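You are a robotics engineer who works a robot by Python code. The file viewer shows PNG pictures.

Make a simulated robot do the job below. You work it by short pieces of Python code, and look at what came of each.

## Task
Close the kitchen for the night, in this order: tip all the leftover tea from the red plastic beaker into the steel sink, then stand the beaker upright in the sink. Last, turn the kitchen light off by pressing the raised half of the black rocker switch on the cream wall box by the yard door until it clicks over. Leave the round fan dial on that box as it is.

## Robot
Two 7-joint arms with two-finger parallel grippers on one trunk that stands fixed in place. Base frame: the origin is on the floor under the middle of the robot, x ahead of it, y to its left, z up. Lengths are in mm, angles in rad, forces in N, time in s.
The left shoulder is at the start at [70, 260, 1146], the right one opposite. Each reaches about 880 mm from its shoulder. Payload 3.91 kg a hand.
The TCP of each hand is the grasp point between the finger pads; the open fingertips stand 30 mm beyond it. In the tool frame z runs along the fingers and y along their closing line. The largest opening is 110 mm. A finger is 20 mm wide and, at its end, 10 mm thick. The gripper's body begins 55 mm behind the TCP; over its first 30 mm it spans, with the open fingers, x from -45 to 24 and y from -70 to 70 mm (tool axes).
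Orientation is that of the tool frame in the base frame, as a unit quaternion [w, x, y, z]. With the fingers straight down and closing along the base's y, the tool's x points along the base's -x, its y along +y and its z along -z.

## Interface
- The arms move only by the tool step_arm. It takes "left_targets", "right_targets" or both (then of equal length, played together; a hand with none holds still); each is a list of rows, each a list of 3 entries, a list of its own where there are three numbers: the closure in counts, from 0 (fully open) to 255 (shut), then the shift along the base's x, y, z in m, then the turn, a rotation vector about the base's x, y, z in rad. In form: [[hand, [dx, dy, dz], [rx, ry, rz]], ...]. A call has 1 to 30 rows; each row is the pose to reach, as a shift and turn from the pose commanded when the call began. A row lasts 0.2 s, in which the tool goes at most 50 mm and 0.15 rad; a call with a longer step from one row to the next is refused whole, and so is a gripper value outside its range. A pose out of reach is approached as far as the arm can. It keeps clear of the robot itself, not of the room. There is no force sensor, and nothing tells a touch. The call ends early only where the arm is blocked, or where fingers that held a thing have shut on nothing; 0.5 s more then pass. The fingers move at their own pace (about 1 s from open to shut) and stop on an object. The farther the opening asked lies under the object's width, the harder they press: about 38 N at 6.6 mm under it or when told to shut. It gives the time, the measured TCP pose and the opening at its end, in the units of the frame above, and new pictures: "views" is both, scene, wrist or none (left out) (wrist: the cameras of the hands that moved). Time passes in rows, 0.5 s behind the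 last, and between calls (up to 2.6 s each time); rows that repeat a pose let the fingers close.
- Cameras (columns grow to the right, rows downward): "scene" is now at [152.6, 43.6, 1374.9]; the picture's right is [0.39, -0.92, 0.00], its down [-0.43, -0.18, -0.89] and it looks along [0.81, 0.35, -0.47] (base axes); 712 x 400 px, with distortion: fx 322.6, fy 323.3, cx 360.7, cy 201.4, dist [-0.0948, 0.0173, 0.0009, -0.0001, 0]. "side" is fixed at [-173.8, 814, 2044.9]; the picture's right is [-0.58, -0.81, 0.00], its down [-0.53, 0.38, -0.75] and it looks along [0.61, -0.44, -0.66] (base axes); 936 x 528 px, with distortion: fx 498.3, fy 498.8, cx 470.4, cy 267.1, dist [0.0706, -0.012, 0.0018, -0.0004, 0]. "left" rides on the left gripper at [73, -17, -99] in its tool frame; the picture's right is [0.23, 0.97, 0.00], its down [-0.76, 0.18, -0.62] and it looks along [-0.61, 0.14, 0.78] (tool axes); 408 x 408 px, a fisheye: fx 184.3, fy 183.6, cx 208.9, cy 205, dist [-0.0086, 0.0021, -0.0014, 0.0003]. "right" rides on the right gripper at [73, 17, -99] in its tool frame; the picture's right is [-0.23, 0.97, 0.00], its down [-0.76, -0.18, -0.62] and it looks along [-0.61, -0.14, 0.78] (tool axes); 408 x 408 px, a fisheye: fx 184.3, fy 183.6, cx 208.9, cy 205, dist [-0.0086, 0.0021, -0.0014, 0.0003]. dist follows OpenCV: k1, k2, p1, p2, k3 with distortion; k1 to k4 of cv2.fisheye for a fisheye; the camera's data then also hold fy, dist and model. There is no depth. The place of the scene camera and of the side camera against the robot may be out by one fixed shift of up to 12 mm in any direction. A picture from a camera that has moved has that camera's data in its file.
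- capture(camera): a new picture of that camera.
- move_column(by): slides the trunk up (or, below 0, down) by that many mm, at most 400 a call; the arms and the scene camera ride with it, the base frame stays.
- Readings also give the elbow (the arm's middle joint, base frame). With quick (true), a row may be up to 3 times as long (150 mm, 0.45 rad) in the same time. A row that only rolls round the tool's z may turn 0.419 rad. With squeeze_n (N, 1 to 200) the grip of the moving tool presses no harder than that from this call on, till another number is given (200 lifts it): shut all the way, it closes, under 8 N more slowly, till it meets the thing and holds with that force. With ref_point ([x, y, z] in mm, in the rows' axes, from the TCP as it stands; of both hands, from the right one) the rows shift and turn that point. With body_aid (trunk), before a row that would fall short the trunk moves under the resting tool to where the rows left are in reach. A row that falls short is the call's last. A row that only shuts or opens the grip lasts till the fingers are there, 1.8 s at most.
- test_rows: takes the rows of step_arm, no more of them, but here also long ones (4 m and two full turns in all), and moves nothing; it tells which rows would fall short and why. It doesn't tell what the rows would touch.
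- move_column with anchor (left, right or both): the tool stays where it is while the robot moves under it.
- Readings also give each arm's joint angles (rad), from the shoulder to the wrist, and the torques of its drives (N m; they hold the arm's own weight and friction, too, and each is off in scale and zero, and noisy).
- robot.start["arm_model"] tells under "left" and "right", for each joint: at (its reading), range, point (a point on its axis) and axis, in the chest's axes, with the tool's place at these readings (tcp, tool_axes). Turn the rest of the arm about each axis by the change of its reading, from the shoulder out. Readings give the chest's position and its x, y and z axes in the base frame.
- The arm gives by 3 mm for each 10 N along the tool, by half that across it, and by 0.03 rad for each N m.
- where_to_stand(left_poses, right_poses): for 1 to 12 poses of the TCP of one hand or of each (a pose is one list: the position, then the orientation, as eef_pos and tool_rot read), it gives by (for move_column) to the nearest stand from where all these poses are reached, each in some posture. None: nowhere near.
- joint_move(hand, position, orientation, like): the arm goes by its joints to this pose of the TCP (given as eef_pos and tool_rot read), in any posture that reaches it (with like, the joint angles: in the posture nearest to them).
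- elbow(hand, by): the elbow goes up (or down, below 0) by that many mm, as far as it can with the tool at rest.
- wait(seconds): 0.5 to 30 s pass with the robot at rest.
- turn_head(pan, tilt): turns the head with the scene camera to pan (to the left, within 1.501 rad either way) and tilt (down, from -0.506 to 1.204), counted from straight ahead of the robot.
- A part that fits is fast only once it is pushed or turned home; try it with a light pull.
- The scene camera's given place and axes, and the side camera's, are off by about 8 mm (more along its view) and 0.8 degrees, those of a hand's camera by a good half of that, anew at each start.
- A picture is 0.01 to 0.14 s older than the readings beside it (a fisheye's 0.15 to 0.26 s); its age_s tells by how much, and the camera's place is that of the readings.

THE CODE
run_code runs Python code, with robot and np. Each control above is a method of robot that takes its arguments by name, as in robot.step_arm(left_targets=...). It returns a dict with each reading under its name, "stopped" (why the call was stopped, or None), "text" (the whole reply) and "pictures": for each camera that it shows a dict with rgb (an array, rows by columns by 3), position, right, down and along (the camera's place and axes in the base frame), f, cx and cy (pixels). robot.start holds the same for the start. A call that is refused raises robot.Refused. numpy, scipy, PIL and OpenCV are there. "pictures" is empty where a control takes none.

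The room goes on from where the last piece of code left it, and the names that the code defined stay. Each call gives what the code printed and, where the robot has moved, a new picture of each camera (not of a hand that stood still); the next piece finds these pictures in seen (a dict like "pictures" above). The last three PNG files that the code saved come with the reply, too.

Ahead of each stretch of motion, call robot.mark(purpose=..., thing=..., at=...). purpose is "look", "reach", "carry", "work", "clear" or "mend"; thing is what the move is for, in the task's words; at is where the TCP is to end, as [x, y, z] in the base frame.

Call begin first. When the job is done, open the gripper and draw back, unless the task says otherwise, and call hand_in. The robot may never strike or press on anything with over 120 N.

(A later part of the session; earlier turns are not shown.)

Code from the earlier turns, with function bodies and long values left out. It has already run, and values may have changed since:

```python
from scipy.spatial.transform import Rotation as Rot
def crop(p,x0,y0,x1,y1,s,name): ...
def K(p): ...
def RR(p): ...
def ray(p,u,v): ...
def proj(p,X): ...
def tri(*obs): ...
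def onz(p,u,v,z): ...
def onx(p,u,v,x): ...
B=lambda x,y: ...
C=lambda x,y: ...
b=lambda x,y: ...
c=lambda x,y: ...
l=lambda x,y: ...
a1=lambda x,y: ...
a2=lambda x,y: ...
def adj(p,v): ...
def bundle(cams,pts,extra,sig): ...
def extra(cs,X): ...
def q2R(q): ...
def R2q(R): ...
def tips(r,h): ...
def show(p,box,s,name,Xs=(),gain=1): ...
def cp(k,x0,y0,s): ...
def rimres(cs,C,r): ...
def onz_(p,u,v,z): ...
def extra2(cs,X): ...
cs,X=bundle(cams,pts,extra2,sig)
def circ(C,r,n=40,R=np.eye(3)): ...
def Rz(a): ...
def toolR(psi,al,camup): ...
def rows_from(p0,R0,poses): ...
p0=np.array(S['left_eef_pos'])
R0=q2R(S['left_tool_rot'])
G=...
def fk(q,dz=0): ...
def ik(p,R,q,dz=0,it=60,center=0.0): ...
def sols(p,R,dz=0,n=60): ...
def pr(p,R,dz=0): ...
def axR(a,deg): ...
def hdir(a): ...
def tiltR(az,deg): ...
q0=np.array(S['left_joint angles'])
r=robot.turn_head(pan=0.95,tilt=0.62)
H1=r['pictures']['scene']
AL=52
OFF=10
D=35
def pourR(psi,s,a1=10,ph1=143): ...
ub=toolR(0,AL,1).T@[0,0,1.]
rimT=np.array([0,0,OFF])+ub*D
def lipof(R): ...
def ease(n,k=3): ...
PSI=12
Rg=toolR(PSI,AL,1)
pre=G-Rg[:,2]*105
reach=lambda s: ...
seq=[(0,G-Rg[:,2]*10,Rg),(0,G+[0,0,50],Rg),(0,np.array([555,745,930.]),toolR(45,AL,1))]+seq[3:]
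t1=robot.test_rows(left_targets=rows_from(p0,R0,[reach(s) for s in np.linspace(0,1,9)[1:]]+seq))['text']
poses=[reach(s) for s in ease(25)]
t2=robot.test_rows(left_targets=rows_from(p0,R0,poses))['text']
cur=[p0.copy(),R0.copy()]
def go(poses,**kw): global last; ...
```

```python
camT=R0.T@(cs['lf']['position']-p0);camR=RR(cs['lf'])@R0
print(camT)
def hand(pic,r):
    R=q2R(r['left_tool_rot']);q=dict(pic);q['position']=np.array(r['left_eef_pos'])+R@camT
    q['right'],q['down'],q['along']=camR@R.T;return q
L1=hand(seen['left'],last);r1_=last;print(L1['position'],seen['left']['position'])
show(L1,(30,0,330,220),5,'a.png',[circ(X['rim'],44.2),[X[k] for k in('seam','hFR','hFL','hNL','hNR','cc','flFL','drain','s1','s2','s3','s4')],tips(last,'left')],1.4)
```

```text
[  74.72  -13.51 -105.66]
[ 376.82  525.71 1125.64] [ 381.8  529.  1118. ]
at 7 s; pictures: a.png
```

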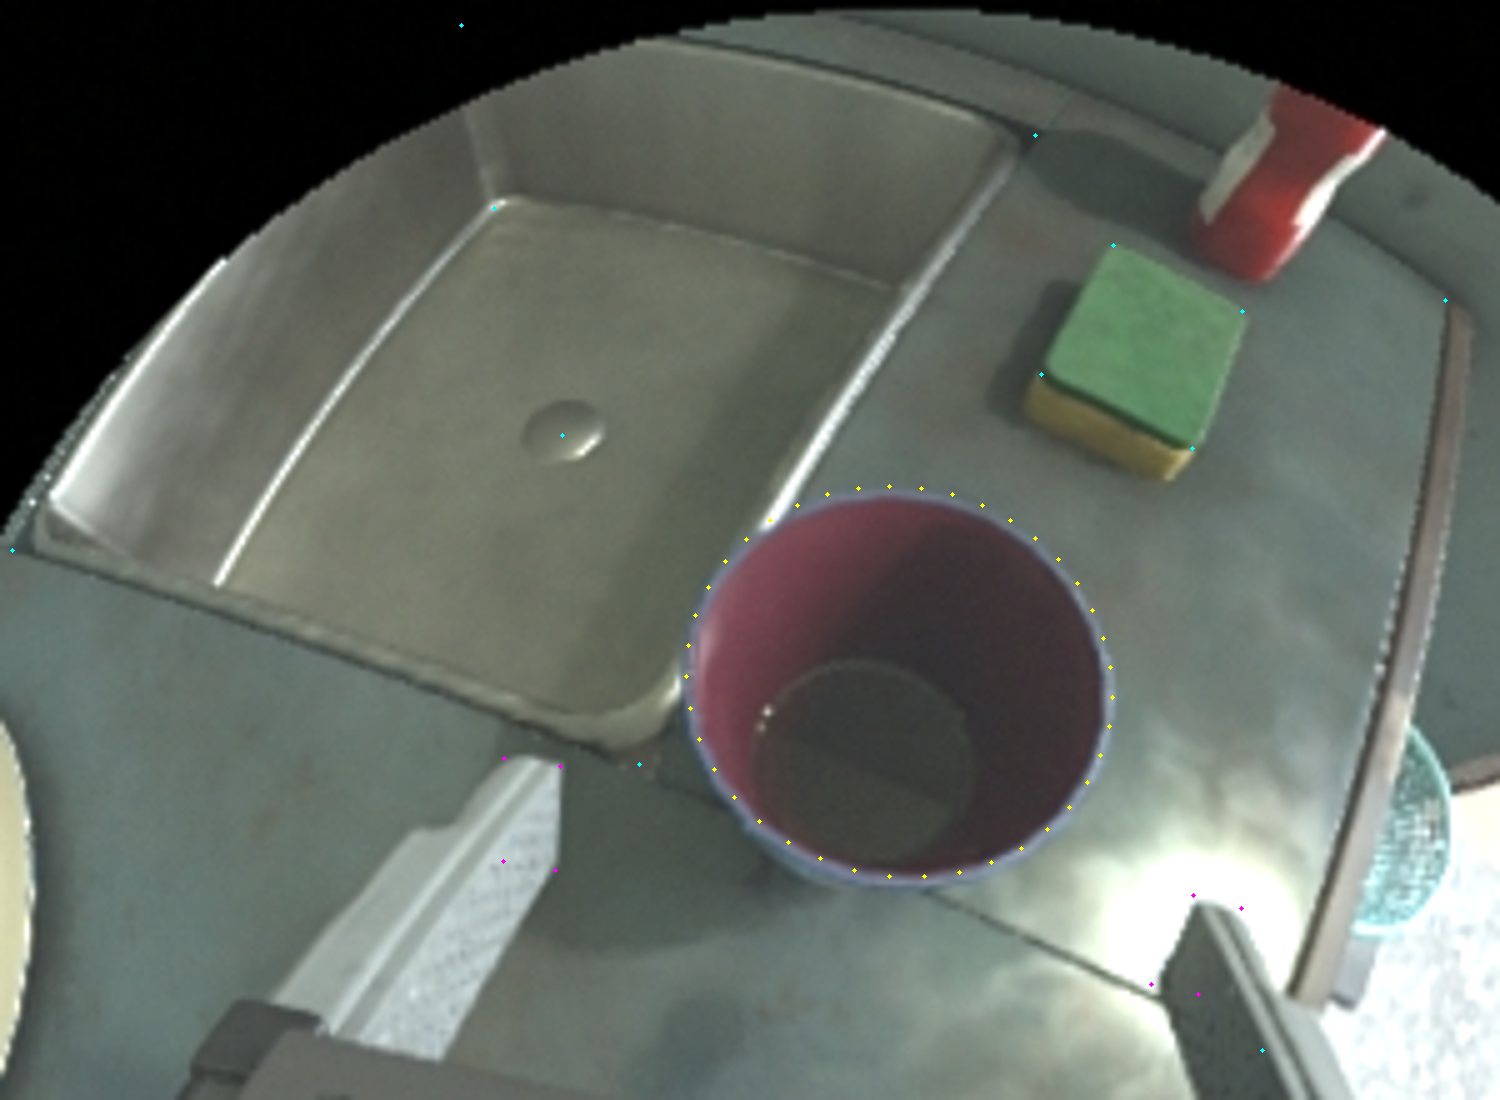

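```python
def slerp(Ra,Rb,s):return Rot.from_rotvec(Rot.from_matrix(Rb@Ra.T).as_rotvec()*s).as_matrix()@Ra
def line(g,pa,Ra,pb,Rb,n,k=2):return [(g,pa+(np.array(pb)-pa)*s,slerp(Ra,Rb,s)) for s in ease(n,k)]
Gt=np.array([452,527.6,915.5])-Rg[:,2]*10
robot.mark(purpose="reach",thing="red plastic beaker",at=[float(v) for v in Gt])
go(line(0,cur[0],cur[1],Gt,Rg,6)+[(255,Gt,Rg)],squeeze_n=20);rG=last
```

```text
time_s: 10.2
left_eef_pos: [445.7, 526.5, 922.9]
left_tool_rot: [-0.033, 0.94, 0.099, 0.324]
left_gripper_width: 81.0
left_joint angles: [0.398, 1.588, -0.435, 2.224, -1.054, -0.49, -0.84]
left_joint torques: [6.98, 16.35, 3.49, -0.04, 0.68, -0.17, 0.0]
left_elbow: [97.9, 641.5, 1151.2]
left joints allow a turn about the tool's z of: [2.094, -3.84]
trunk travel left (down, up): [-656.0, 284.0]
chest position: [0.7, -0.6, 1147.6] 
stopped None
err [-0.28  0.18 -0.48] [-0.11 -0.05 -0.02]
at 10 s; pictures: scene, left, side
```

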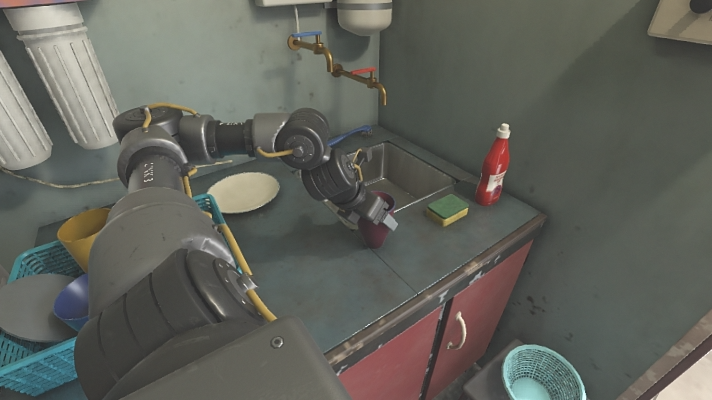

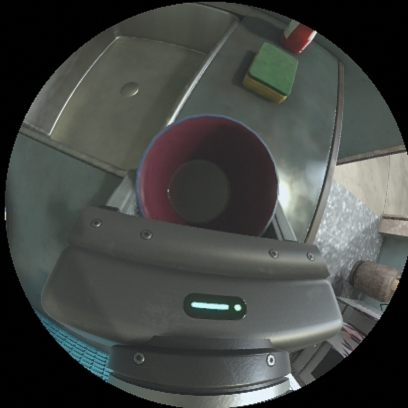

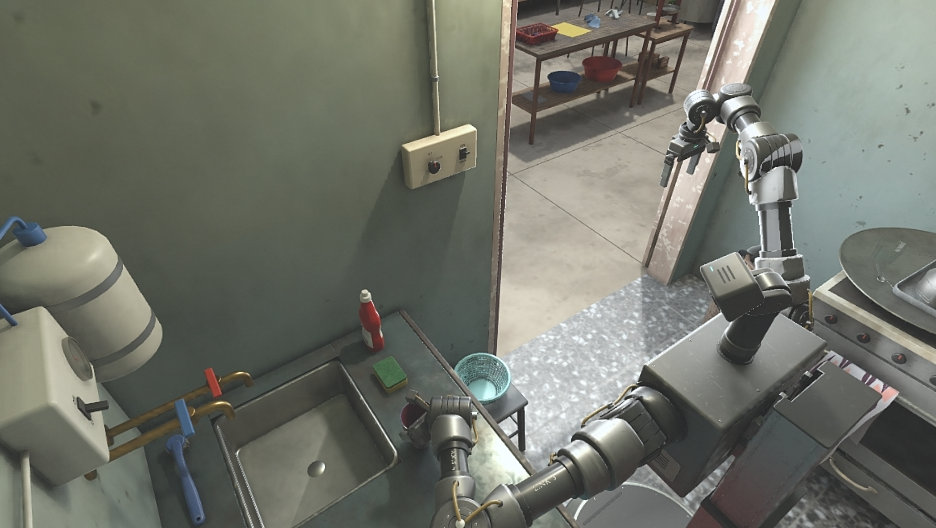

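```python
LG=hand(seen['left'],last)
PSP=45;LIP=np.array([590,728,868.])
P_start=np.array([556,748,935.]);Rs=toolR(PSP,AL,1)
def pourpose(s):
    R=pourR(PSP,s);w=min(1,s/0.5);w=w*w*(3-2*w)
    return (255,P_start*(1-w)+w*(LIP-lipof(pourR(PSP,max(s,.5)))[0]),R)
def bez(ps,s):
    ps=[np.array(p,float) for p in ps]
    while len(ps)>1:ps=[a+(b_-a)*s for a,b_ in zip(ps,ps[1:])]
    return ps[0]
carry=lambda s:(255,bez([Gt,Gt+[0,0,75],[510,650,975],P_start],s),slerp(Rg,Rs,s*s*(3-2*s)))
Rp=toolR(38,AL,1)
seq=[carry(s) for s in np.linspace(0,1,7)[1:]]+[pourpose(s) for s in(.2,.4,.5,.6,.7,.8,.9,1,.8,.6,.4,.2)]+[(255,np.array([586,733,880.])-Rp[:,2]*10,Rp),(255,np.array([586,733,750.])-Rp[:,2]*10,Rp)]
print(robot.test_rows(left_targets=rows_from(cur[0],cur[1],seq))['text'])
q=np.array(last['left_joint angles'])
for g,p,R in seq:
    q,e=ik(p,R,q);P=fk(q)[2];lp,t,u=lipof(R);print(p.round(),round(t),u,'base',(p+R@rimT-u*117).round(),q,'%.3f'%e,P[3].round(),P[4].round(),P[5].round())
show(LG,(100,80,320,260),5,'a.png',[circ(X['rim'],44.2)],1.6)
```

```text
left hand would fall short: row 20 (row 20: joint 1 at its end (1 is at the shoulder); short by 79.0 mm and 0.0 rad; another posture of the arm reaches the last pose; with body_aid the robot looks for a place from which the rows are in reach)
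[451. 536. 953.] 0 [-0.  0.  1.] base [457. 537. 863.] [ 0.48  1.54 -0.33  2.2  -1.27 -0.44 -0.76] 0.000 [ 107.  638. 1139.] [ 308.  523. 1173.] [ 338.  507. 1103.]
[464. 562. 969.] 0 [0. 0. 1.] base [470. 564. 879.] [ 0.65  1.46 -0.37  2.11 -1.45 -0.46 -0.71] 0.001 [ 126.  635. 1120.] [ 326.  534. 1189.] [ 355.  521. 1118.]
[484. 600. 972.] 0 [ 0. -0.  1.] base [489. 603. 882.] [ 0.97  1.44 -0.69  1.95 -1.45 -0.5  -0.7 ] 0.010 [ 141.  632. 1126.] [ 353.  556. 1193.] [ 381.  544. 1122.]
[507. 647. 966.] 0 [-0.  0.  1.] base [512. 651. 877.] [ 1.02  1.38 -0.72  1.73 -1.45 -0.57 -0.76] 0.001 [ 162.  627. 1116.] [ 383.  591. 1186.] [ 413.  577. 1116.]
[532. 698. 953.] 0 [-0.  0.  1.] base [536. 702. 863.] [ 1.04  1.31 -0.73  1.46 -1.36 -0.63 -0.91] 0.000 [ 184.  620. 1105.] [ 409.  634. 1169.] [ 446.  618. 1103.]
[556. 748. 935.] 0 [0. 0. 1.] base [560. 752. 845.] [ 1.07  1.24 -0.75  1.17 -1.2  -0.63 -1.17] 0.001 [ 207.  611. 1096.] [ 426.  678. 1145.] [ 473.  665. 1085.]
[566. 758. 919.] 21 [ 0.07 -0.35  0.93] base [565. 792. 836.] [ 0.99  1.29 -0.88  1.27 -0.91 -0.63 -1.67] 0.000 [ 187.  617. 1093.] [ 415.  667. 1106.] [ 468.  661. 1050.]
[581. 773. 895.] 43 [ 0.05 -0.69  0.73] base [583. 835. 829.] [ 0.95  1.3  -1.04  1.26 -0.56 -0.64 -2.24] 0.000 [ 183.  617. 1084.] [ 410.  664. 1052.] [ 471.  664. 1004.]
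[584. 776. 890.] 55 [ 0.01 -0.82  0.57] base [589. 850. 838.] [ 0.94  1.31 -1.12  1.28 -0.41 -0.65 -2.5 ] 0.000 [ 180.  618. 1082.] [ 405.  661. 1032.] [468. 661. 988.]
[586. 772. 900.] 67 [-0.05 -0.92  0.4 ] base [597. 853. 863.] [ 0.96  1.32 -1.19  1.33 -0.3  -0.7  -2.76] 0.000 [ 176.  619. 1085.] [ 400.  653. 1026.] [466. 652. 986.]
[589. 765. 909.] 78 [-0.12 -0.97  0.2 ] base [605. 851. 888.] [ 1.1   1.34 -1.43  1.38 -0.18 -0.75 -2.98] 0.002 [ 177.  621. 1096.] [ 397.  644. 1020.] [465. 641. 982.]
[590. 756. 916.] 90 [-0.19 -0.98  0.01] base [612. 843. 912.] [ 1.74  1.28 -2.34  1.42 -0.05 -0.8  -2.98] 0.001 [ 203.  616. 1147.] [ 400.  632. 1022.] [463. 628. 976.]
[590. 746. 921.] 100 [-0.27 -0.95 -0.18] base [619. 831. 933.] [ 1.9   1.21 -2.55  1.46  0.06 -0.89 -2.98] 0.294 [ 220.  608. 1170.] [ 413.  616. 1038.] [478. 607. 996.]
[589. 737. 924.] 110 [-0.35 -0.87 -0.35] base [625. 815. 951.] [ 2.02  1.22 -2.55  1.54  0.22 -0.94 -2.98] 0.838 [ 215.  609. 1186.] [ 419.  600. 1072.] [ 490.  583. 1047.]
[590. 756. 916.] 90 [-0.19 -0.98  0.01] base [612. 843. 912.] [ 1.87  1.23 -2.55  1.42 -0.05 -0.8  -2.88] 0.000 [ 215.  611. 1163.] [ 404.  631. 1027.] [463. 628. 976.]
[586. 772. 900.] 67 [-0.05 -0.92  0.4 ] base [597. 853. 863.] [ 1.77  1.26 -2.33  1.33 -0.25 -0.64 -2.39] 0.000 [ 208.  614. 1151.] [ 411.  647. 1040.] [466. 652. 986.]
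[581. 773. 895.] 43 [ 0.05 -0.69  0.73] base [583. 835. 829.] [ 1.72  1.27 -2.15  1.28 -0.46 -0.51 -1.89] 0.000 [ 207.  614. 1149.] [ 421.  655. 1062.] [ 471.  664. 1004.]
[566. 758. 919.] 21 [ 0.07 -0.35  0.93] base [565. 792. 836.] [ 1.77  1.3  -1.99  1.3  -0.76 -0.45 -1.39] 0.000 [ 197.  617. 1158.] [ 424.  654. 1114.] [ 468.  661. 1050.]
[581. 729. 888.] 0 [-0. -0.  1.] base [586. 733. 798.] [ 1.67  1.23 -1.92  1.21 -0.81 -0.28 -0.97] 0.000 [ 224.  607. 1150.] [ 450.  648. 1104.] [ 489.  657. 1038.]
[581. 729. 758.] 0 [-0. -0.  1.] base [586. 733. 668.] [ 1.35  1.11 -1.99  1.03 -0.47 -0.21 -0.9 ] 0.000 [ 257.  586. 1092.] [451. 643. 973.] [489. 657. 908.]
at 10 s; pictures: scene, side, a.png
```

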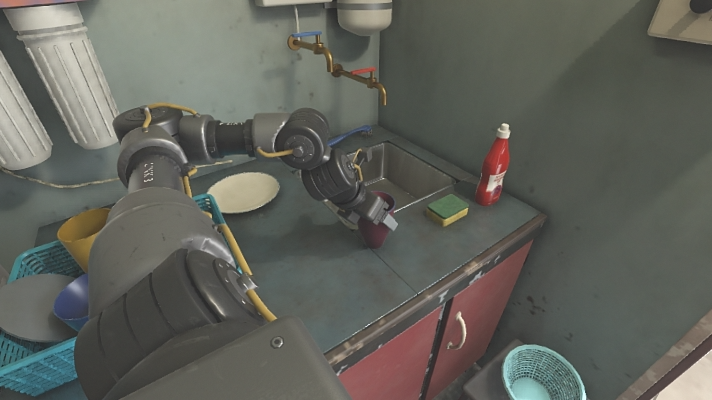

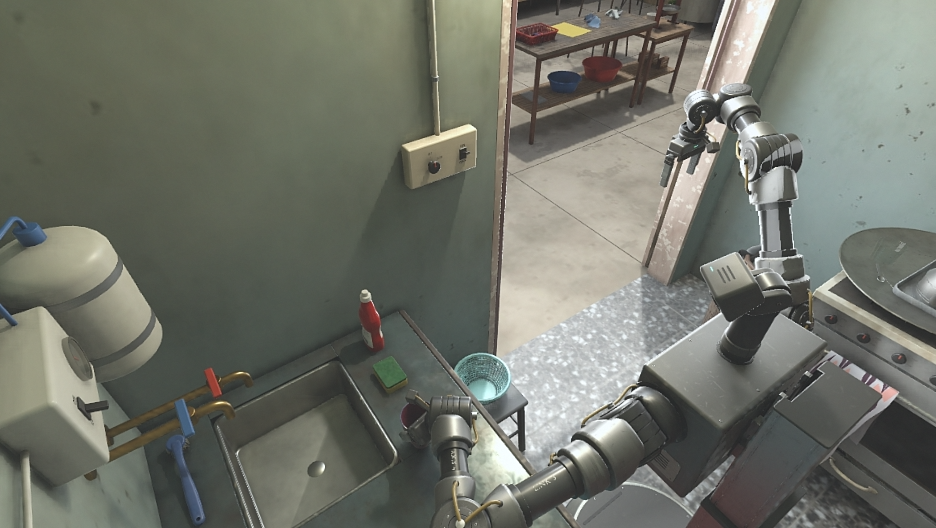

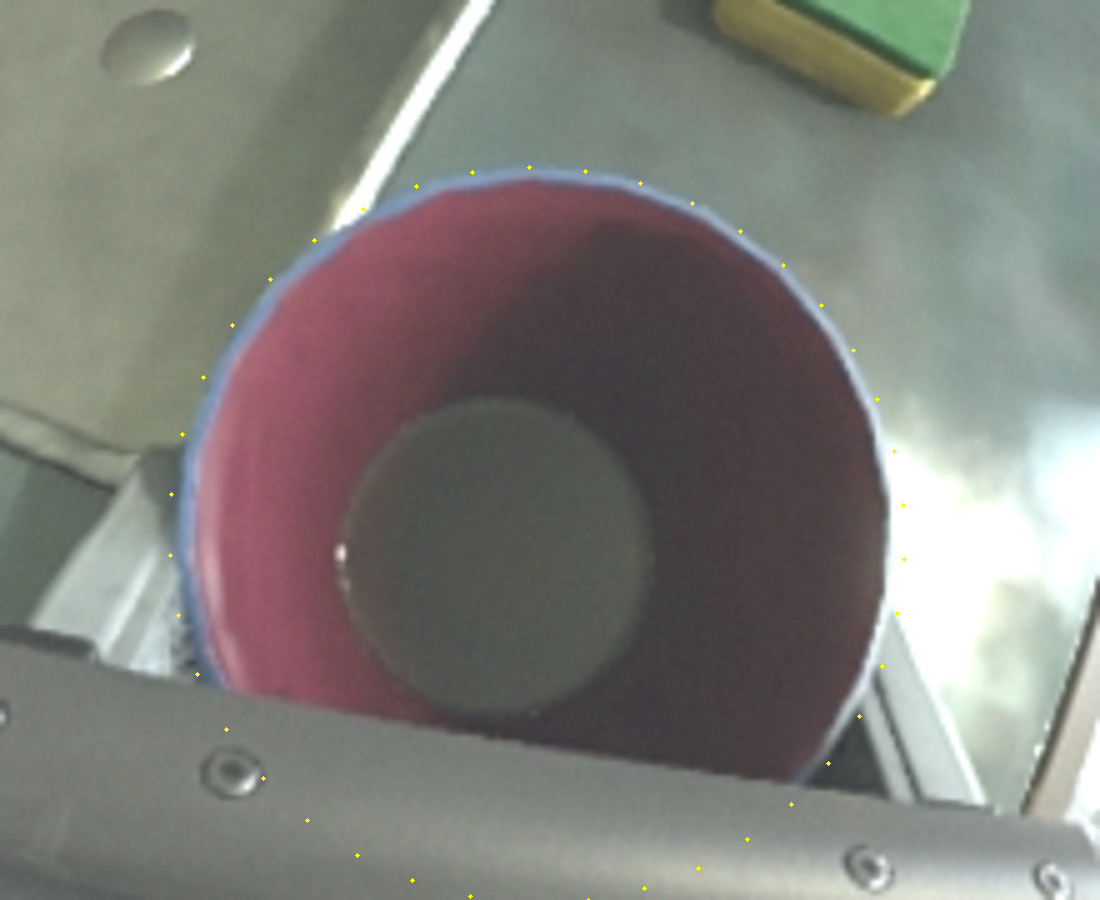

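```python
def mk(ps0,ps1,sg,LIP,P_start,a1=10,ph=143):
    RRs=lambda s:toolR(ps0+(ps1-ps0)*s,AL+(a1-AL)*s,1)@Rz(sg*ph*s)
    def pp(s):
        w=min(1,s/0.5);w=w*w*(3-2*w)
        return (255,np.array(P_start)*(1-w)+w*(np.array(LIP)-lipof(RRs(max(s,.5)))[0]),RRs(s))
    ca=lambda s:(255,bez([Gt,Gt+[0,0,75],(Gt+P_start)/2+[5,10,45],P_start],s),slerp(Rg,RRs(0),s*s*(3-2*s)))
    return ca,pp
for cfg in[(40,65,1,[580,728,868],[556,748,935]),(25,25,-1,[600,760,868],[580,720,935]),(20,10,-1,[600,750,868],[580,715,935]),(30,30,-1,[600,770,868],[580,730,935])]:
    ca,pp=mk(*cfg)
    seq=[ca(s) for s in np.linspace(0,1,4)[1:]]+[pp(s) for s in(.2,.4,.6,.8,1,.8,.6,.4,.2)]+[(255,np.array([586,733,880.])-Rp[:,2]*10,Rp),(255,np.array([586,733,750.])-Rp[:,2]*10,Rp)]
    print(cfg,robot.test_rows(left_targets=rows_from(cur[0],cur[1],seq))['text'])
    q=np.array(last['left_joint angles'])
    for g,p,R in seq:
        q,e=ik(p,R,q);P=fk(q)[2];lp,t,u=lipof(R);print('  ',p.round(),round(t),u,q,'%.3f'%e,P[3].round(),P[4].round(),P[5].round())
```

```text
[560. 758. 919.] 21 [ 0.07 -0.35  0.93] [ 0.83  1.28 -0.64  1.29 -0.94 -0.68 -1.72] 0.000 [ 181.  617. 1078.] [ 408.  670. 1104.] [ 463.  660. 1050.]
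   [566. 772. 895.] 43 [ 0.11 -0.68  0.73] [ 0.79  1.29 -0.82  1.31 -0.62 -0.76 -2.21] 0.000 [ 176.  617. 1071.] [ 406.  659. 1052.] [ 466.  653. 1004.]
   [569. 770. 900.] 67 [ 0.11 -0.91  0.4 ] [ 0.84  1.29 -1.    1.37 -0.41 -0.92 -2.68] 0.000 [ 178.  616. 1072.] [ 407.  639. 1028.] [472. 631. 986.]
   [573. 755. 916.] 90 [ 0.07 -1.    0.01] [ 1.24  1.28 -1.57  1.43 -0.32 -1.11 -2.98] 0.001 [ 201.  613. 1100.] [ 422.  610. 1023.] [483. 599. 976.]
   [576. 736. 924.] 110 [-0.03 -0.94 -0.35] [ 1.6   1.13 -2.11  1.41 -0.58 -1.27 -2.98] 0.001 [ 255.  591. 1135.] [ 461.  571. 1025.] [497. 567. 957.]
   [573. 755. 916.] 90 [ 0.07 -1.    0.01] [ 1.55  1.24 -1.98  1.42 -0.44 -1.07 -2.75] 0.001 [ 218.  609. 1129.] [ 433.  605. 1035.] [483. 599. 976.]
   [569. 770. 900.] 67 [ 0.11 -0.91  0.4 ] [ 1.43  1.3  -1.79  1.37 -0.46 -0.85 -2.38] 0.000 [ 198.  616. 1121.] [ 418.  633. 1042.] [472. 631. 986.]
   [566. 772. 895.] 43 [ 0.11 -0.68  0.73] [ 1.38  1.32 -1.64  1.32 -0.58 -0.66 -1.95] 0.000 [ 190.  619. 1120.] [ 415.  652. 1062.] [ 466.  653. 1004.]
   [560. 758. 919.] 21 [ 0.07 -0.35  0.93] [ 1.42  1.34 -1.5   1.31 -0.83 -0.53 -1.51] 0.001 [ 185.  621. 1130.] [ 415.  660. 1112.] [ 463.  660. 1050.]
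   [581. 729. 888.] 0 [-0. -0.  1.] [ 1.37  1.25 -1.43  1.18 -0.92 -0.38 -1.11] 0.000 [ 218.  609. 1120.] [ 446.  656. 1102.] [ 489.  657. 1038.]
   [581. 729. 758.] 0 [-0. -0.  1.] [ 1.11  1.13 -1.52  1.01 -0.57 -0.3  -1.11] 0.000 [ 240.  590. 1064.] [447. 650. 972.] [489. 657. 908.]
(25, 25, -1, [600, 760, 868], [580, 720, 935]) every row is in reach
   [467. 557. 968.] 0 [0. 0. 1.] [ 0.54  1.49 -0.29  2.1  -1.35 -0.41 -0.83] 0.000 [ 117.  636. 1126.] [ 322.  541. 1187.] [ 354.  526. 1118.]
   [518. 631. 966.] 0 [0. 0. 1.] [ 0.68  1.33 -0.29  1.71 -1.41 -0.49 -1.1 ] 0.000 [ 155.  625. 1088.] [ 370.  608. 1180.] [ 409.  588. 1116.]
   [580. 720. 935.] 0 [0. 0. 1.] [ 0.88  1.16 -0.36  1.13 -1.23 -0.57 -1.62] 0.000 [ 213.  602. 1065.] [ 419.  691. 1135.] [ 474.  671. 1085.]
   [602. 726. 919.] 21 [-0.3   0.18  0.93] [ 0.69  1.13 -0.23  1.18 -0.97 -0.58 -1.25] 0.001 [ 202.  598. 1034.] [ 413.  684. 1090.] [ 478.  668. 1050.]
   [637. 736. 895.] 43 [-0.63  0.28  0.73] [ 0.6   1.   -0.12  1.1  -0.68 -0.56 -1.03] 0.000 [213. 577. 993.] [ 422.  676. 1027.] [ 496.  670. 1004.]
   [640. 742. 900.] 67 [-0.88  0.27  0.4 ] [ 0.48  0.92  0.08  1.15 -0.51 -0.53 -0.74] 0.000 [204. 562. 957.] [409. 668. 994.] [486. 670. 986.]
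   [626. 750. 916.] 90 [-0.99  0.16  0.01] [ 0.39  0.81  0.31  1.22 -0.44 -0.49 -0.45] 0.000 [193. 542. 922.] [386. 664. 971.] [463. 674. 976.]
   [608. 756. 924.] 110 [-0.94 -0.03 -0.35] [ 0.35  0.68  0.55  1.27 -0.43 -0.41 -0.18] 0.000 [193. 510. 887.] [365. 658. 943.] [439. 677. 957.]
   [626. 750. 916.] 90 [-0.99  0.16  0.01] [ 0.38  0.82  0.31  1.22 -0.44 -0.49 -0.44] 0.000 [192. 542. 923.] [386. 664. 971.] [463. 674. 976.]
   [640. 742. 900.] 67 [-0.88  0.27  0.4 ] [ 0.48  0.93  0.04  1.15 -0.51 -0.52 -0.71] 0.000 [202. 565. 961.] [409. 669. 996.] [486. 670. 986.]
   [637. 736. 895.] 43 [-0.63  0.28  0.73] [ 0.62  1.03 -0.18  1.1  -0.67 -0.54 -0.98] 0.000 [ 211.  581. 1000.] [ 423.  676. 1030.] [ 496.  670. 1004.]
   [602. 726. 919.] 21 [-0.3   0.18  0.93] [ 0.72  1.15 -0.31  1.19 -0.95 -0.55 -1.21] 0.000 [ 200.  602. 1042.] [ 414.  682. 1092.] [ 478.  668. 1050.]
   [581. 729. 888.] 0 [-0. -0.  1.] [ 0.84  1.13 -0.47  1.13 -1.09 -0.67 -1.43] 0.001 [ 217.  597. 1050.] [ 434.  675. 1090.] [ 489.  657. 1038.]
   [581. 729. 758.] 0 [-0. -0.  1.] [ 0.65  1.03 -0.55  0.97 -0.71 -0.55 -1.59] 0.000 [217. 576. 995.] [431. 664. 959.] [489. 657. 908.]
(20, 10, -1, [600, 750, 868], [580, 715, 935]) every row is in reach
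   [467. 556. 968.] 0 [0. 0. 1.] [ 0.53  1.51 -0.29  2.1  -1.31 -0.39 -0.86] 0.000 [ 113.  637. 1132.] [ 320.  543. 1186.] [ 354.  528. 1118.]
   [518. 629. 966.] 0 [-0.  0.  1.] [ 0.66  1.36 -0.29  1.71 -1.36 -0.44 -1.17] 0.000 [ 149.  628. 1093.] [ 366.  611. 1179.] [ 406.  592. 1116.]
   [580. 715. 935.] 0 [0. 0. 1.] [ 0.88  1.17 -0.37  1.13 -1.23 -0.5  -1.69] 0.000 [ 210.  604. 1067.] [ 415.  694. 1136.] [ 470.  675. 1085.]
   [601. 717. 919.] 21 [-0.28  0.22  0.93] [ 0.68  1.14 -0.22  1.18 -0.99 -0.47 -1.32] 0.001 [ 196.  601. 1037.] [ 406.  689. 1092.] [ 470.  674. 1050.]
   [633. 720. 895.] 43 [-0.58  0.37  0.73] [ 0.58  1.03 -0.09  1.11 -0.77 -0.43 -1.08] 0.000 [205. 582. 996.] [ 412.  685. 1032.] [ 483.  677. 1004.]
   [635. 724. 900.] 67 [-0.81  0.43  0.4 ] [ 0.47  0.94  0.12  1.13 -0.67 -0.37 -0.78] 0.001 [196. 569. 964.] [ 395.  686. 1002.] [471. 683. 986.]
   [623. 735. 916.] 90 [-0.93  0.38  0.01] [ 0.4   0.86  0.37  1.14 -0.68 -0.29 -0.47] 0.001 [189. 554. 936.] [370. 695. 983.] [447. 697. 976.]
   [607. 744. 924.] 110 [-0.91  0.22 -0.35] [ 0.38  0.77  0.61  1.11 -0.76 -0.2  -0.18] 0.001 [191. 535. 913.] [346. 705. 957.] [423. 712. 957.]
   [623. 735. 916.] 90 [-0.93  0.38  0.01] [ 0.39  0.86  0.37  1.14 -0.68 -0.29 -0.47] 0.001 [188. 554. 937.] [370. 695. 983.] [447. 697. 976.]
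   [635. 724. 900.] 67 [-0.81  0.43  0.4 ] [ 0.47  0.96  0.1   1.13 -0.66 -0.36 -0.76] 0.000 [195. 571. 967.] [ 396.  686. 1003.] [471. 683. 986.]
   [633. 720. 895.] 43 [-0.58  0.37  0.73] [ 0.59  1.05 -0.14  1.11 -0.75 -0.41 -1.05] 0.000 [ 203.  585. 1002.] [ 412.  685. 1034.] [ 483.  677. 1004.]
   [601. 717. 919.] 21 [-0.28  0.22  0.93] [ 0.7   1.17 -0.3   1.19 -0.97 -0.44 -1.28] 0.000 [ 194.  605. 1045.] [ 407.  688. 1094.] [ 470.  674. 1050.]
   [581. 729. 888.] 0 [-0. -0.  1.] [ 0.84  1.14 -0.47  1.13 -1.09 -0.67 -1.43] 0.001 [ 217.  597. 1050.] [ 434.  675. 1090.] [ 489.  657. 1038.]
   [581. 729. 758.] 0 [-0. -0.  1.] [ 0.65  1.03 -0.55  0.97 -0.71 -0.55 -1.59] 0.000 [217. 576. 996.] [432. 664. 959.] [489. 657. 908.]
(30, 30, -1, [600, 770, 868], [580, 730, 935]) every row is in reach
   [467. 559. 968.] 0 [ 0. -0.  1.] [ 0.55  1.47 -0.28  2.1  -1.39 -0.43 -0.81] 0.000 [ 120.  635. 1122.] [ 323.  540. 1187.] [ 355.  525. 1118.]
   [518. 636. 966.] 0 [ 0. -0.  1.] [ 0.72  1.32 -0.32  1.7  -1.45 -0.54 -1.04] 0.001 [ 161.  624. 1087.] [ 375.  606. 1181.] [ 412.  586. 1116.]
   [580. 730. 935.] 0 [-0.  0.  1.] [ 0.91  1.15 -0.38  1.11 -1.22 -0.63 -1.56] 0.000 [ 218.  601. 1066.] [ 423.  692. 1134.] [ 479.  671. 1085.]
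   [603. 737. 919.] 21 [-0.32  0.16  0.93] [ 0.72  1.12 -0.26  1.16 -0.95 -0.64 -1.21] 0.001 [ 207.  596. 1036.] [ 418.  683. 1089.] [ 484.  668. 1050.]
   [638. 749. 895.] 43 [-0.65  0.22  0.73] [ 0.64  1.   -0.16  1.07 -0.62 -0.61 -1.  ] 0.000 [220. 575. 996.] [ 430.  675. 1026.] [ 504.  671. 1004.]
   [641. 755. 900.] 67 [-0.9   0.19  0.4 ] [ 0.51  0.92  0.02  1.12 -0.44 -0.58 -0.72] 0.000 [210. 561. 961.] [417. 665. 992.] [494. 670. 986.]
   [627. 763. 916.] 90 [-1.    0.07  0.01] [ 0.4   0.82  0.25  1.21 -0.33 -0.54 -0.43] 0.000 [196. 542. 925.] [395. 659. 969.] [471. 673. 976.]
   [609. 767. 924.] 110 [-0.93 -0.11 -0.35] [ 0.35  0.68  0.49  1.27 -0.3  -0.44 -0.18] 0.000 [194. 510. 888.] [375. 650. 940.] [446. 674. 957.]
   [627. 763. 916.] 90 [-1.    0.07  0.01] [ 0.4   0.83  0.25  1.21 -0.33 -0.53 -0.42] 0.000 [196. 543. 926.] [395. 659. 969.] [471. 673. 976.]
   [641. 755. 900.] 67 [-0.9   0.19  0.4 ] [ 0.52  0.94 -0.02  1.12 -0.43 -0.57 -0.68] 0.000 [208. 564. 965.] [417. 666. 994.] [494. 670. 986.]
   [638. 749. 895.] 43 [-0.65  0.22  0.73] [ 0.65  1.02 -0.23  1.07 -0.62 -0.59 -0.95] 0.000 [ 218.  579. 1003.] [ 430.  675. 1028.] [ 504.  671. 1004.]
   [603. 737. 919.] 21 [-0.32  0.16  0.93] [ 0.75  1.14 -0.33  1.16 -0.94 -0.61 -1.17] 0.000 [ 206.  600. 1043.] [ 419.  682. 1091.] [ 484.  669. 1050.]
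   [581. 729. 888.] 0 [-0. -0.  1.] [ 0.84  1.14 -0.49  1.13 -1.08 -0.67 -1.42] 0.000 [ 217.  597. 1051.] [ 435.  675. 1090.] [ 489.  657. 1038.]
   [581. 729. 758.] 0 [-0. -0.  1.] [ 0.65  1.04 -0.56  0.97 -0.71 -0.55 -1.58] 0.000 [217. 577. 997.] [432. 664. 959.] [489. 657. 908.]
at 10 s; pictures: scene, side
```

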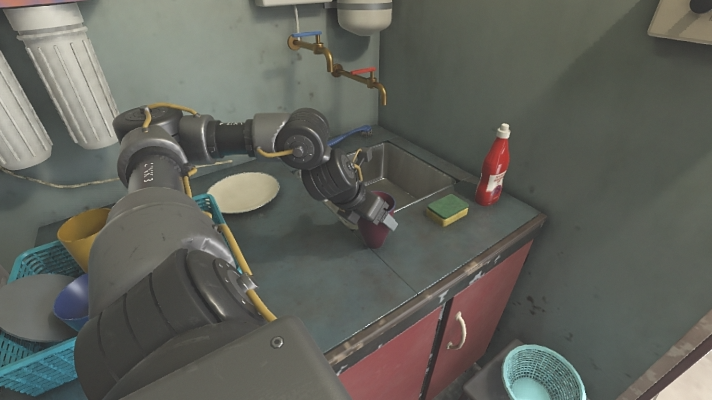

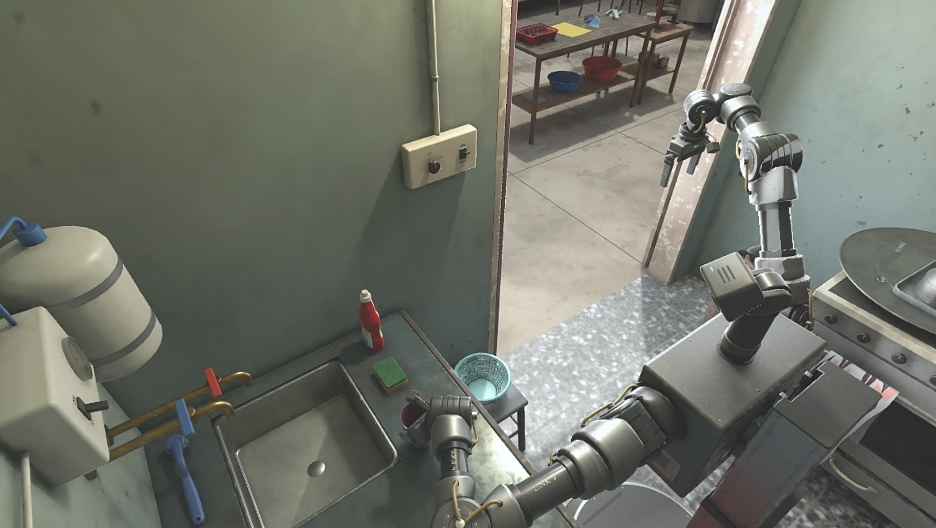

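```python
for cfg in[(40,65,1,[580,728,868],[556,748,935]),(45,75,1,[570,735,868],[550,748,935]),(35,75,1,[575,735,868],[556,748,935]),(40,85,1,[565,735,868],[550,748,935])]:
    ca,pp=mk(*cfg)
    seq=[ca(s) for s in np.linspace(0,1,7)[1:]]+[pp(s) for s in(.2,.4,.5,.6,.7,.8,.9,1,.8,.6,.4,.2)]+[(255,np.array([586,733,880.])-Rp[:,2]*10,Rp),(255,np.array([586,733,750.])-Rp[:,2]*10,Rp)]
    print(cfg,robot.test_rows(left_targets=rows_from(cur[0],cur[1],seq))['text'])
    q=np.array(last['left_joint angles'])
    for i,(g,p,R) in enumerate(seq):
        q,e=ik(p,R,q);P=fk(q)[2];lp,t,u=lipof(R)
        if i in(9,13,19):print('  ',p.round(),round(t),u,q,'%.3f'%e,P[3].round(),P[4].round(),P[5].round())
```

```text
(40, 65, 1, [580, 728, 868], [556, 748, 935]) every row is in reach
   [569. 770. 900.] 67 [ 0.11 -0.91  0.4 ] [ 0.84  1.29 -1.    1.37 -0.41 -0.92 -2.67] 0.000 [ 178.  616. 1072.] [ 407.  639. 1028.] [472. 631. 986.]
   [576. 736. 924.] 110 [-0.03 -0.94 -0.35] [ 1.6   1.13 -2.11  1.41 -0.58 -1.27 -2.98] 0.001 [ 255.  591. 1135.] [ 461.  571. 1025.] [497. 567. 957.]
   [581. 729. 758.] 0 [-0. -0.  1.] [ 1.11  1.13 -1.52  1.01 -0.57 -0.3  -1.11] 0.000 [ 240.  590. 1064.] [447. 650. 972.] [489. 657. 908.]
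(45, 75, 1, [570, 735, 868], [550, 748, 935]) every row is in reach
   [553. 775. 900.] 67 [ 0.24 -0.89  0.4 ] [ 1.01  1.28 -1.18  1.36 -0.57 -1.03 -2.45] 0.000 [ 191.  615. 1083.] [ 420.  632. 1038.] [476. 624. 986.]
   [565. 742. 924.] 110 [ 0.13 -0.93 -0.35] [ 1.31  1.11 -1.61  1.31 -0.8  -1.42 -2.98] 0.001 [ 258.  586. 1094.] [ 482.  571. 1026.] [517. 562. 957.]
   [581. 729. 758.] 0 [-0. -0.  1.] [ 0.82  1.1  -0.95  0.98 -0.67 -0.43 -1.37] 0.000 [ 225.  586. 1027.] [439. 658. 967.] [489. 657. 908.]
(35, 75, 1, [575, 735, 868], [556, 748, 935]) every row is in reach
   [561. 776. 900.] 67 [ 0.17 -0.9   0.4 ] [ 0.76  1.27 -0.86  1.36 -0.44 -0.99 -2.68] 0.000 [ 178.  614. 1061.] [ 408.  639. 1027.] [474. 631. 986.]
   [570. 742. 924.] 110 [ 0.13 -0.93 -0.35] [ 1.32  1.1  -1.63  1.29 -0.79 -1.41 -2.98] 0.001 [ 263.  583. 1095.] [ 487.  570. 1026.] [522. 562. 957.]
   [581. 729. 758.] 0 [-0. -0.  1.] [ 0.91  1.12 -1.13  0.99 -0.64 -0.38 -1.29] 0.000 [ 229.  588. 1039.] [442. 656. 969.] [489. 657. 908.]
(40, 85, 1, [565, 735, 868], [550, 748, 935]) every row is in reach
   [545. 774. 900.] 67 [ 0.3  -0.87  0.4 ] [ 0.87  1.25 -0.97  1.36 -0.63 -1.12 -2.45] 0.000 [ 191.  611. 1068.] [ 422.  629. 1037.] [479. 618. 986.]
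   [559. 742. 924.] 110 [ 0.29 -0.89 -0.35] [ 1.13  1.02 -1.24  1.17 -0.95 -1.58 -2.98] 0.001 [ 276.  568. 1061.] [ 507.  571. 1024.] [542. 555. 957.]
   [581. 729. 758.] 0 [-0. -0.  1.] [ 0.65  1.04 -0.56  0.97 -0.71 -0.55 -1.58] 0.000 [217. 577. 997.] [432. 664. 959.] [489. 657. 908.]
at 10 s; pictures: scene, side
```

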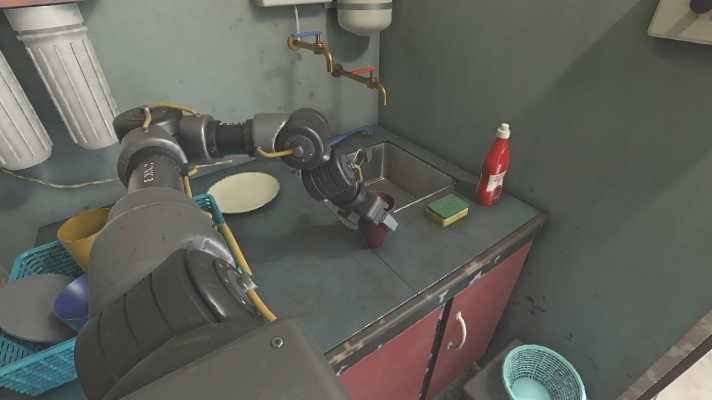

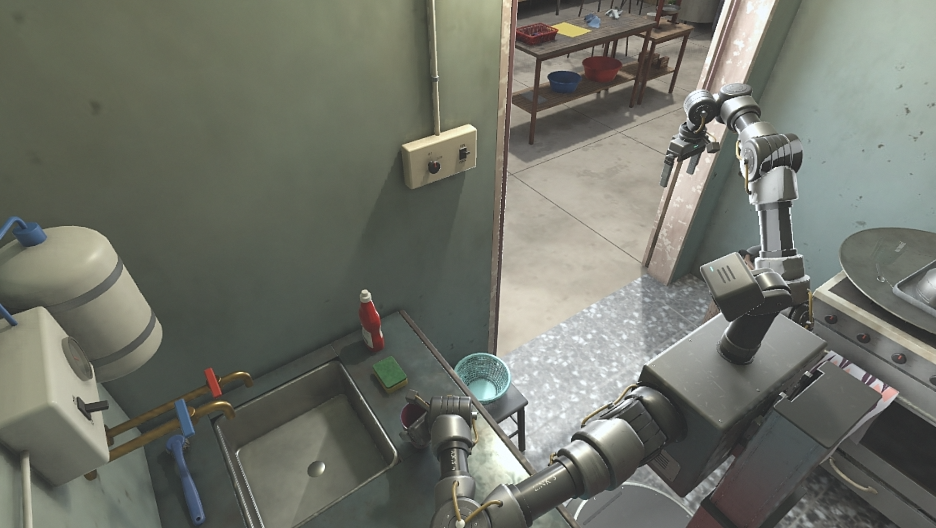

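```python
cfg=(42,72,1,[575,735,868],[553,748,935]);ca,pp=mk(*cfg)
poses=[ca(s) for s in ease(15,3)]
rest=[pp(s) for s in(.2,.4,.5,.6,.7,.8,.9,1,.8,.6,.4,.2)]+[(255,np.array([586,733,880.])-Rp[:,2]*10,Rp),(255,np.array([586,733,750.])-Rp[:,2]*10,Rp)]
t=robot.test_rows(left_targets=rows_from(cur[0],cur[1],poses+rest))['text'];print(t)
if t=='every row is in reach':
    robot.mark(purpose="carry",thing="red plastic beaker over the steel sink",at=[553,748,935])
    go(poses)
```

```text
every row is in reach
time_s: 13.7
left_eef_pos: [552.7, 747.1, 933.8]
left_tool_rot: [-0.117, 0.884, 0.336, 0.304]
left_gripper_width: 80.5
left_joint angles: [1.075, 1.271, -0.796, 1.201, -1.168, -0.572, -1.203]
left_joint torques: [12.55, 9.82, 3.62, 2.66, 0.89, -0.06, 0.0]
left_elbow: [198.4, 614.3, 1099.7]
left joints allow a turn about the tool's z of: [1.92, -6.283]
trunk travel left (down, up): [-656.0, 284.0]
chest position: [1.0, 0.2, 1145.9] 
stopped None
err [-0.3 -0.9 -1.2] [ 0.12  0.09 -0.33]
at 14 s; pictures: scene, left, side
```

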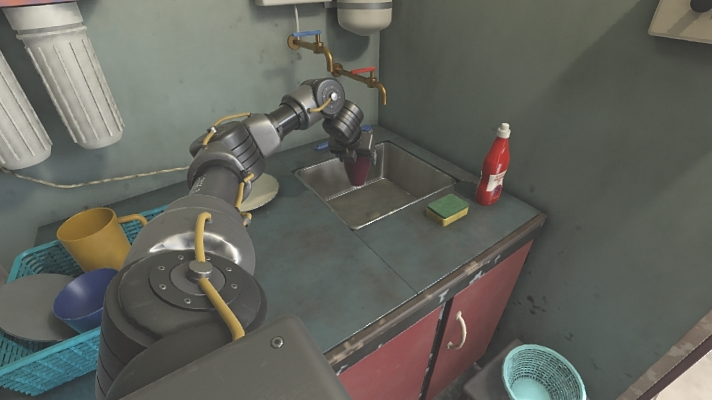

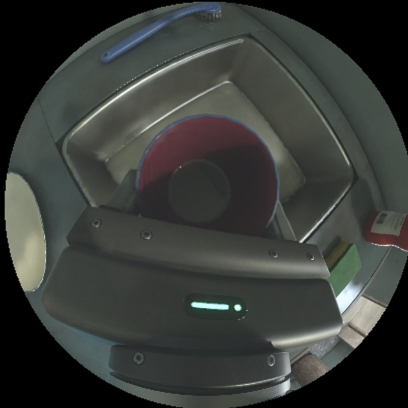

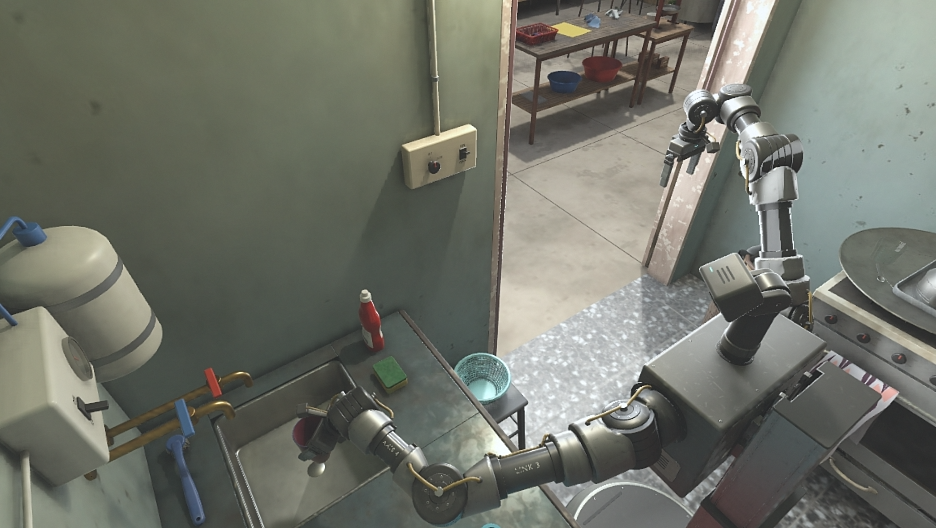

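```python
L2=hand(seen['left'],last);r2_=last;L2raw=seen['left']
ss=np.r_[np.cumsum([.02,.04]+[.055]*9),np.linspace(.555,1,20)[1:]]
ss=np.r_[ss[:11],.555+np.cumsum([.04,.03]+[.02]*12+[.03,.03,.03,.028,.017])]
poses=[pp(s) for s in ss];print(len(poses),ss[-1])
t=robot.test_rows(left_targets=rows_from(cur[0],cur[1],poses))['text'];print(t)
if t=='every row is in reach':
    robot.mark(purpose="work",thing="leftover tea from the red plastic beaker into the steel sink",at=[float(v) for v in poses[-1][1]])
    go(poses)
```

```text
30 1.0
every row is in reach
time_s: 20.2
left_eef_pos: [569.8, 742.6, 923.7]
left_tool_rot: [-0.612, 0.626, -0.444, -0.193]
left_gripper_width: 80.2
left_joint angles: [1.463, 1.091, -1.855, 1.307, -0.862, -1.333, -2.827]
left_joint torques: [15.08, 1.07, 2.78, -1.53, 0.31, -0.75, 0.06]
left_elbow: [268.1, 581.4, 1113.9]
left joints allow a turn about the tool's z of: [0.698, -6.283]
trunk travel left (down, up): [-656.0, 284.0]
chest position: [1.0, 0.2, 1146.4] 
stopped None
err [-0.58 -0.15 -0.39] [-0.24 -0.08  0.18]
at 20 s; pictures: scene, left, side
```

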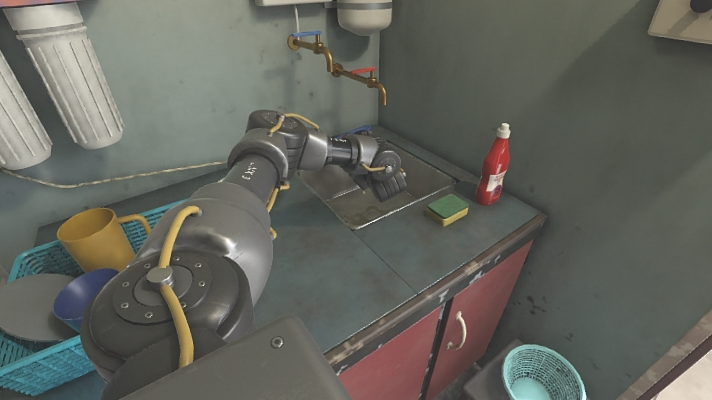

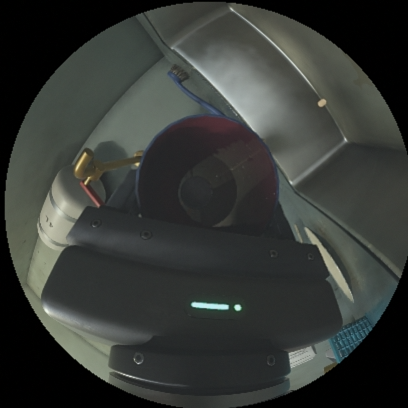

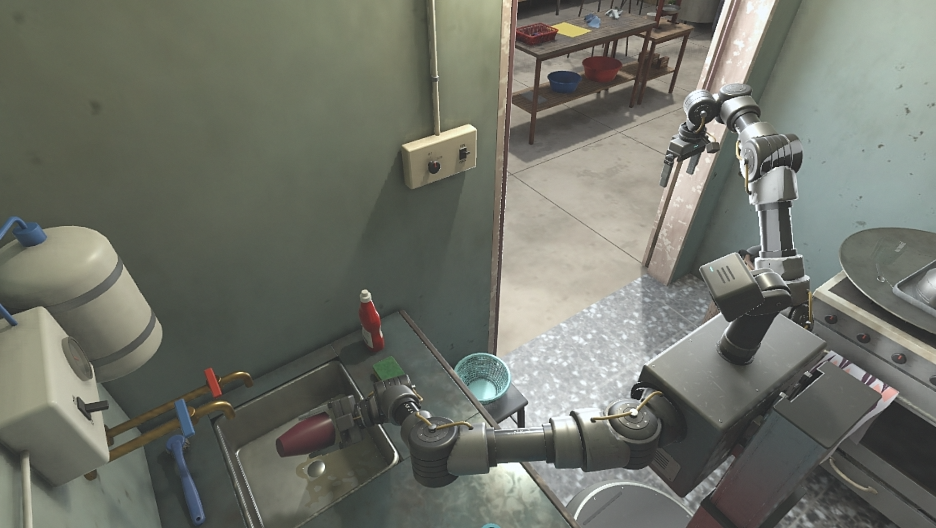

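```python
show(seen['left'],(120,90,350,250),5,'a.png',[],2.5)
show(seen['side'],(200,340,460,528),5,'b.png',[],1.3)
cpic=robot.capture(camera='left');print(cpic['text'][:200])
show(cpic['pictures']['left'],(120,90,350,250),5,'c.png',[],2.5)
```

```text
taken
at 20 s; pictures: a.png, b.png, c.png
```

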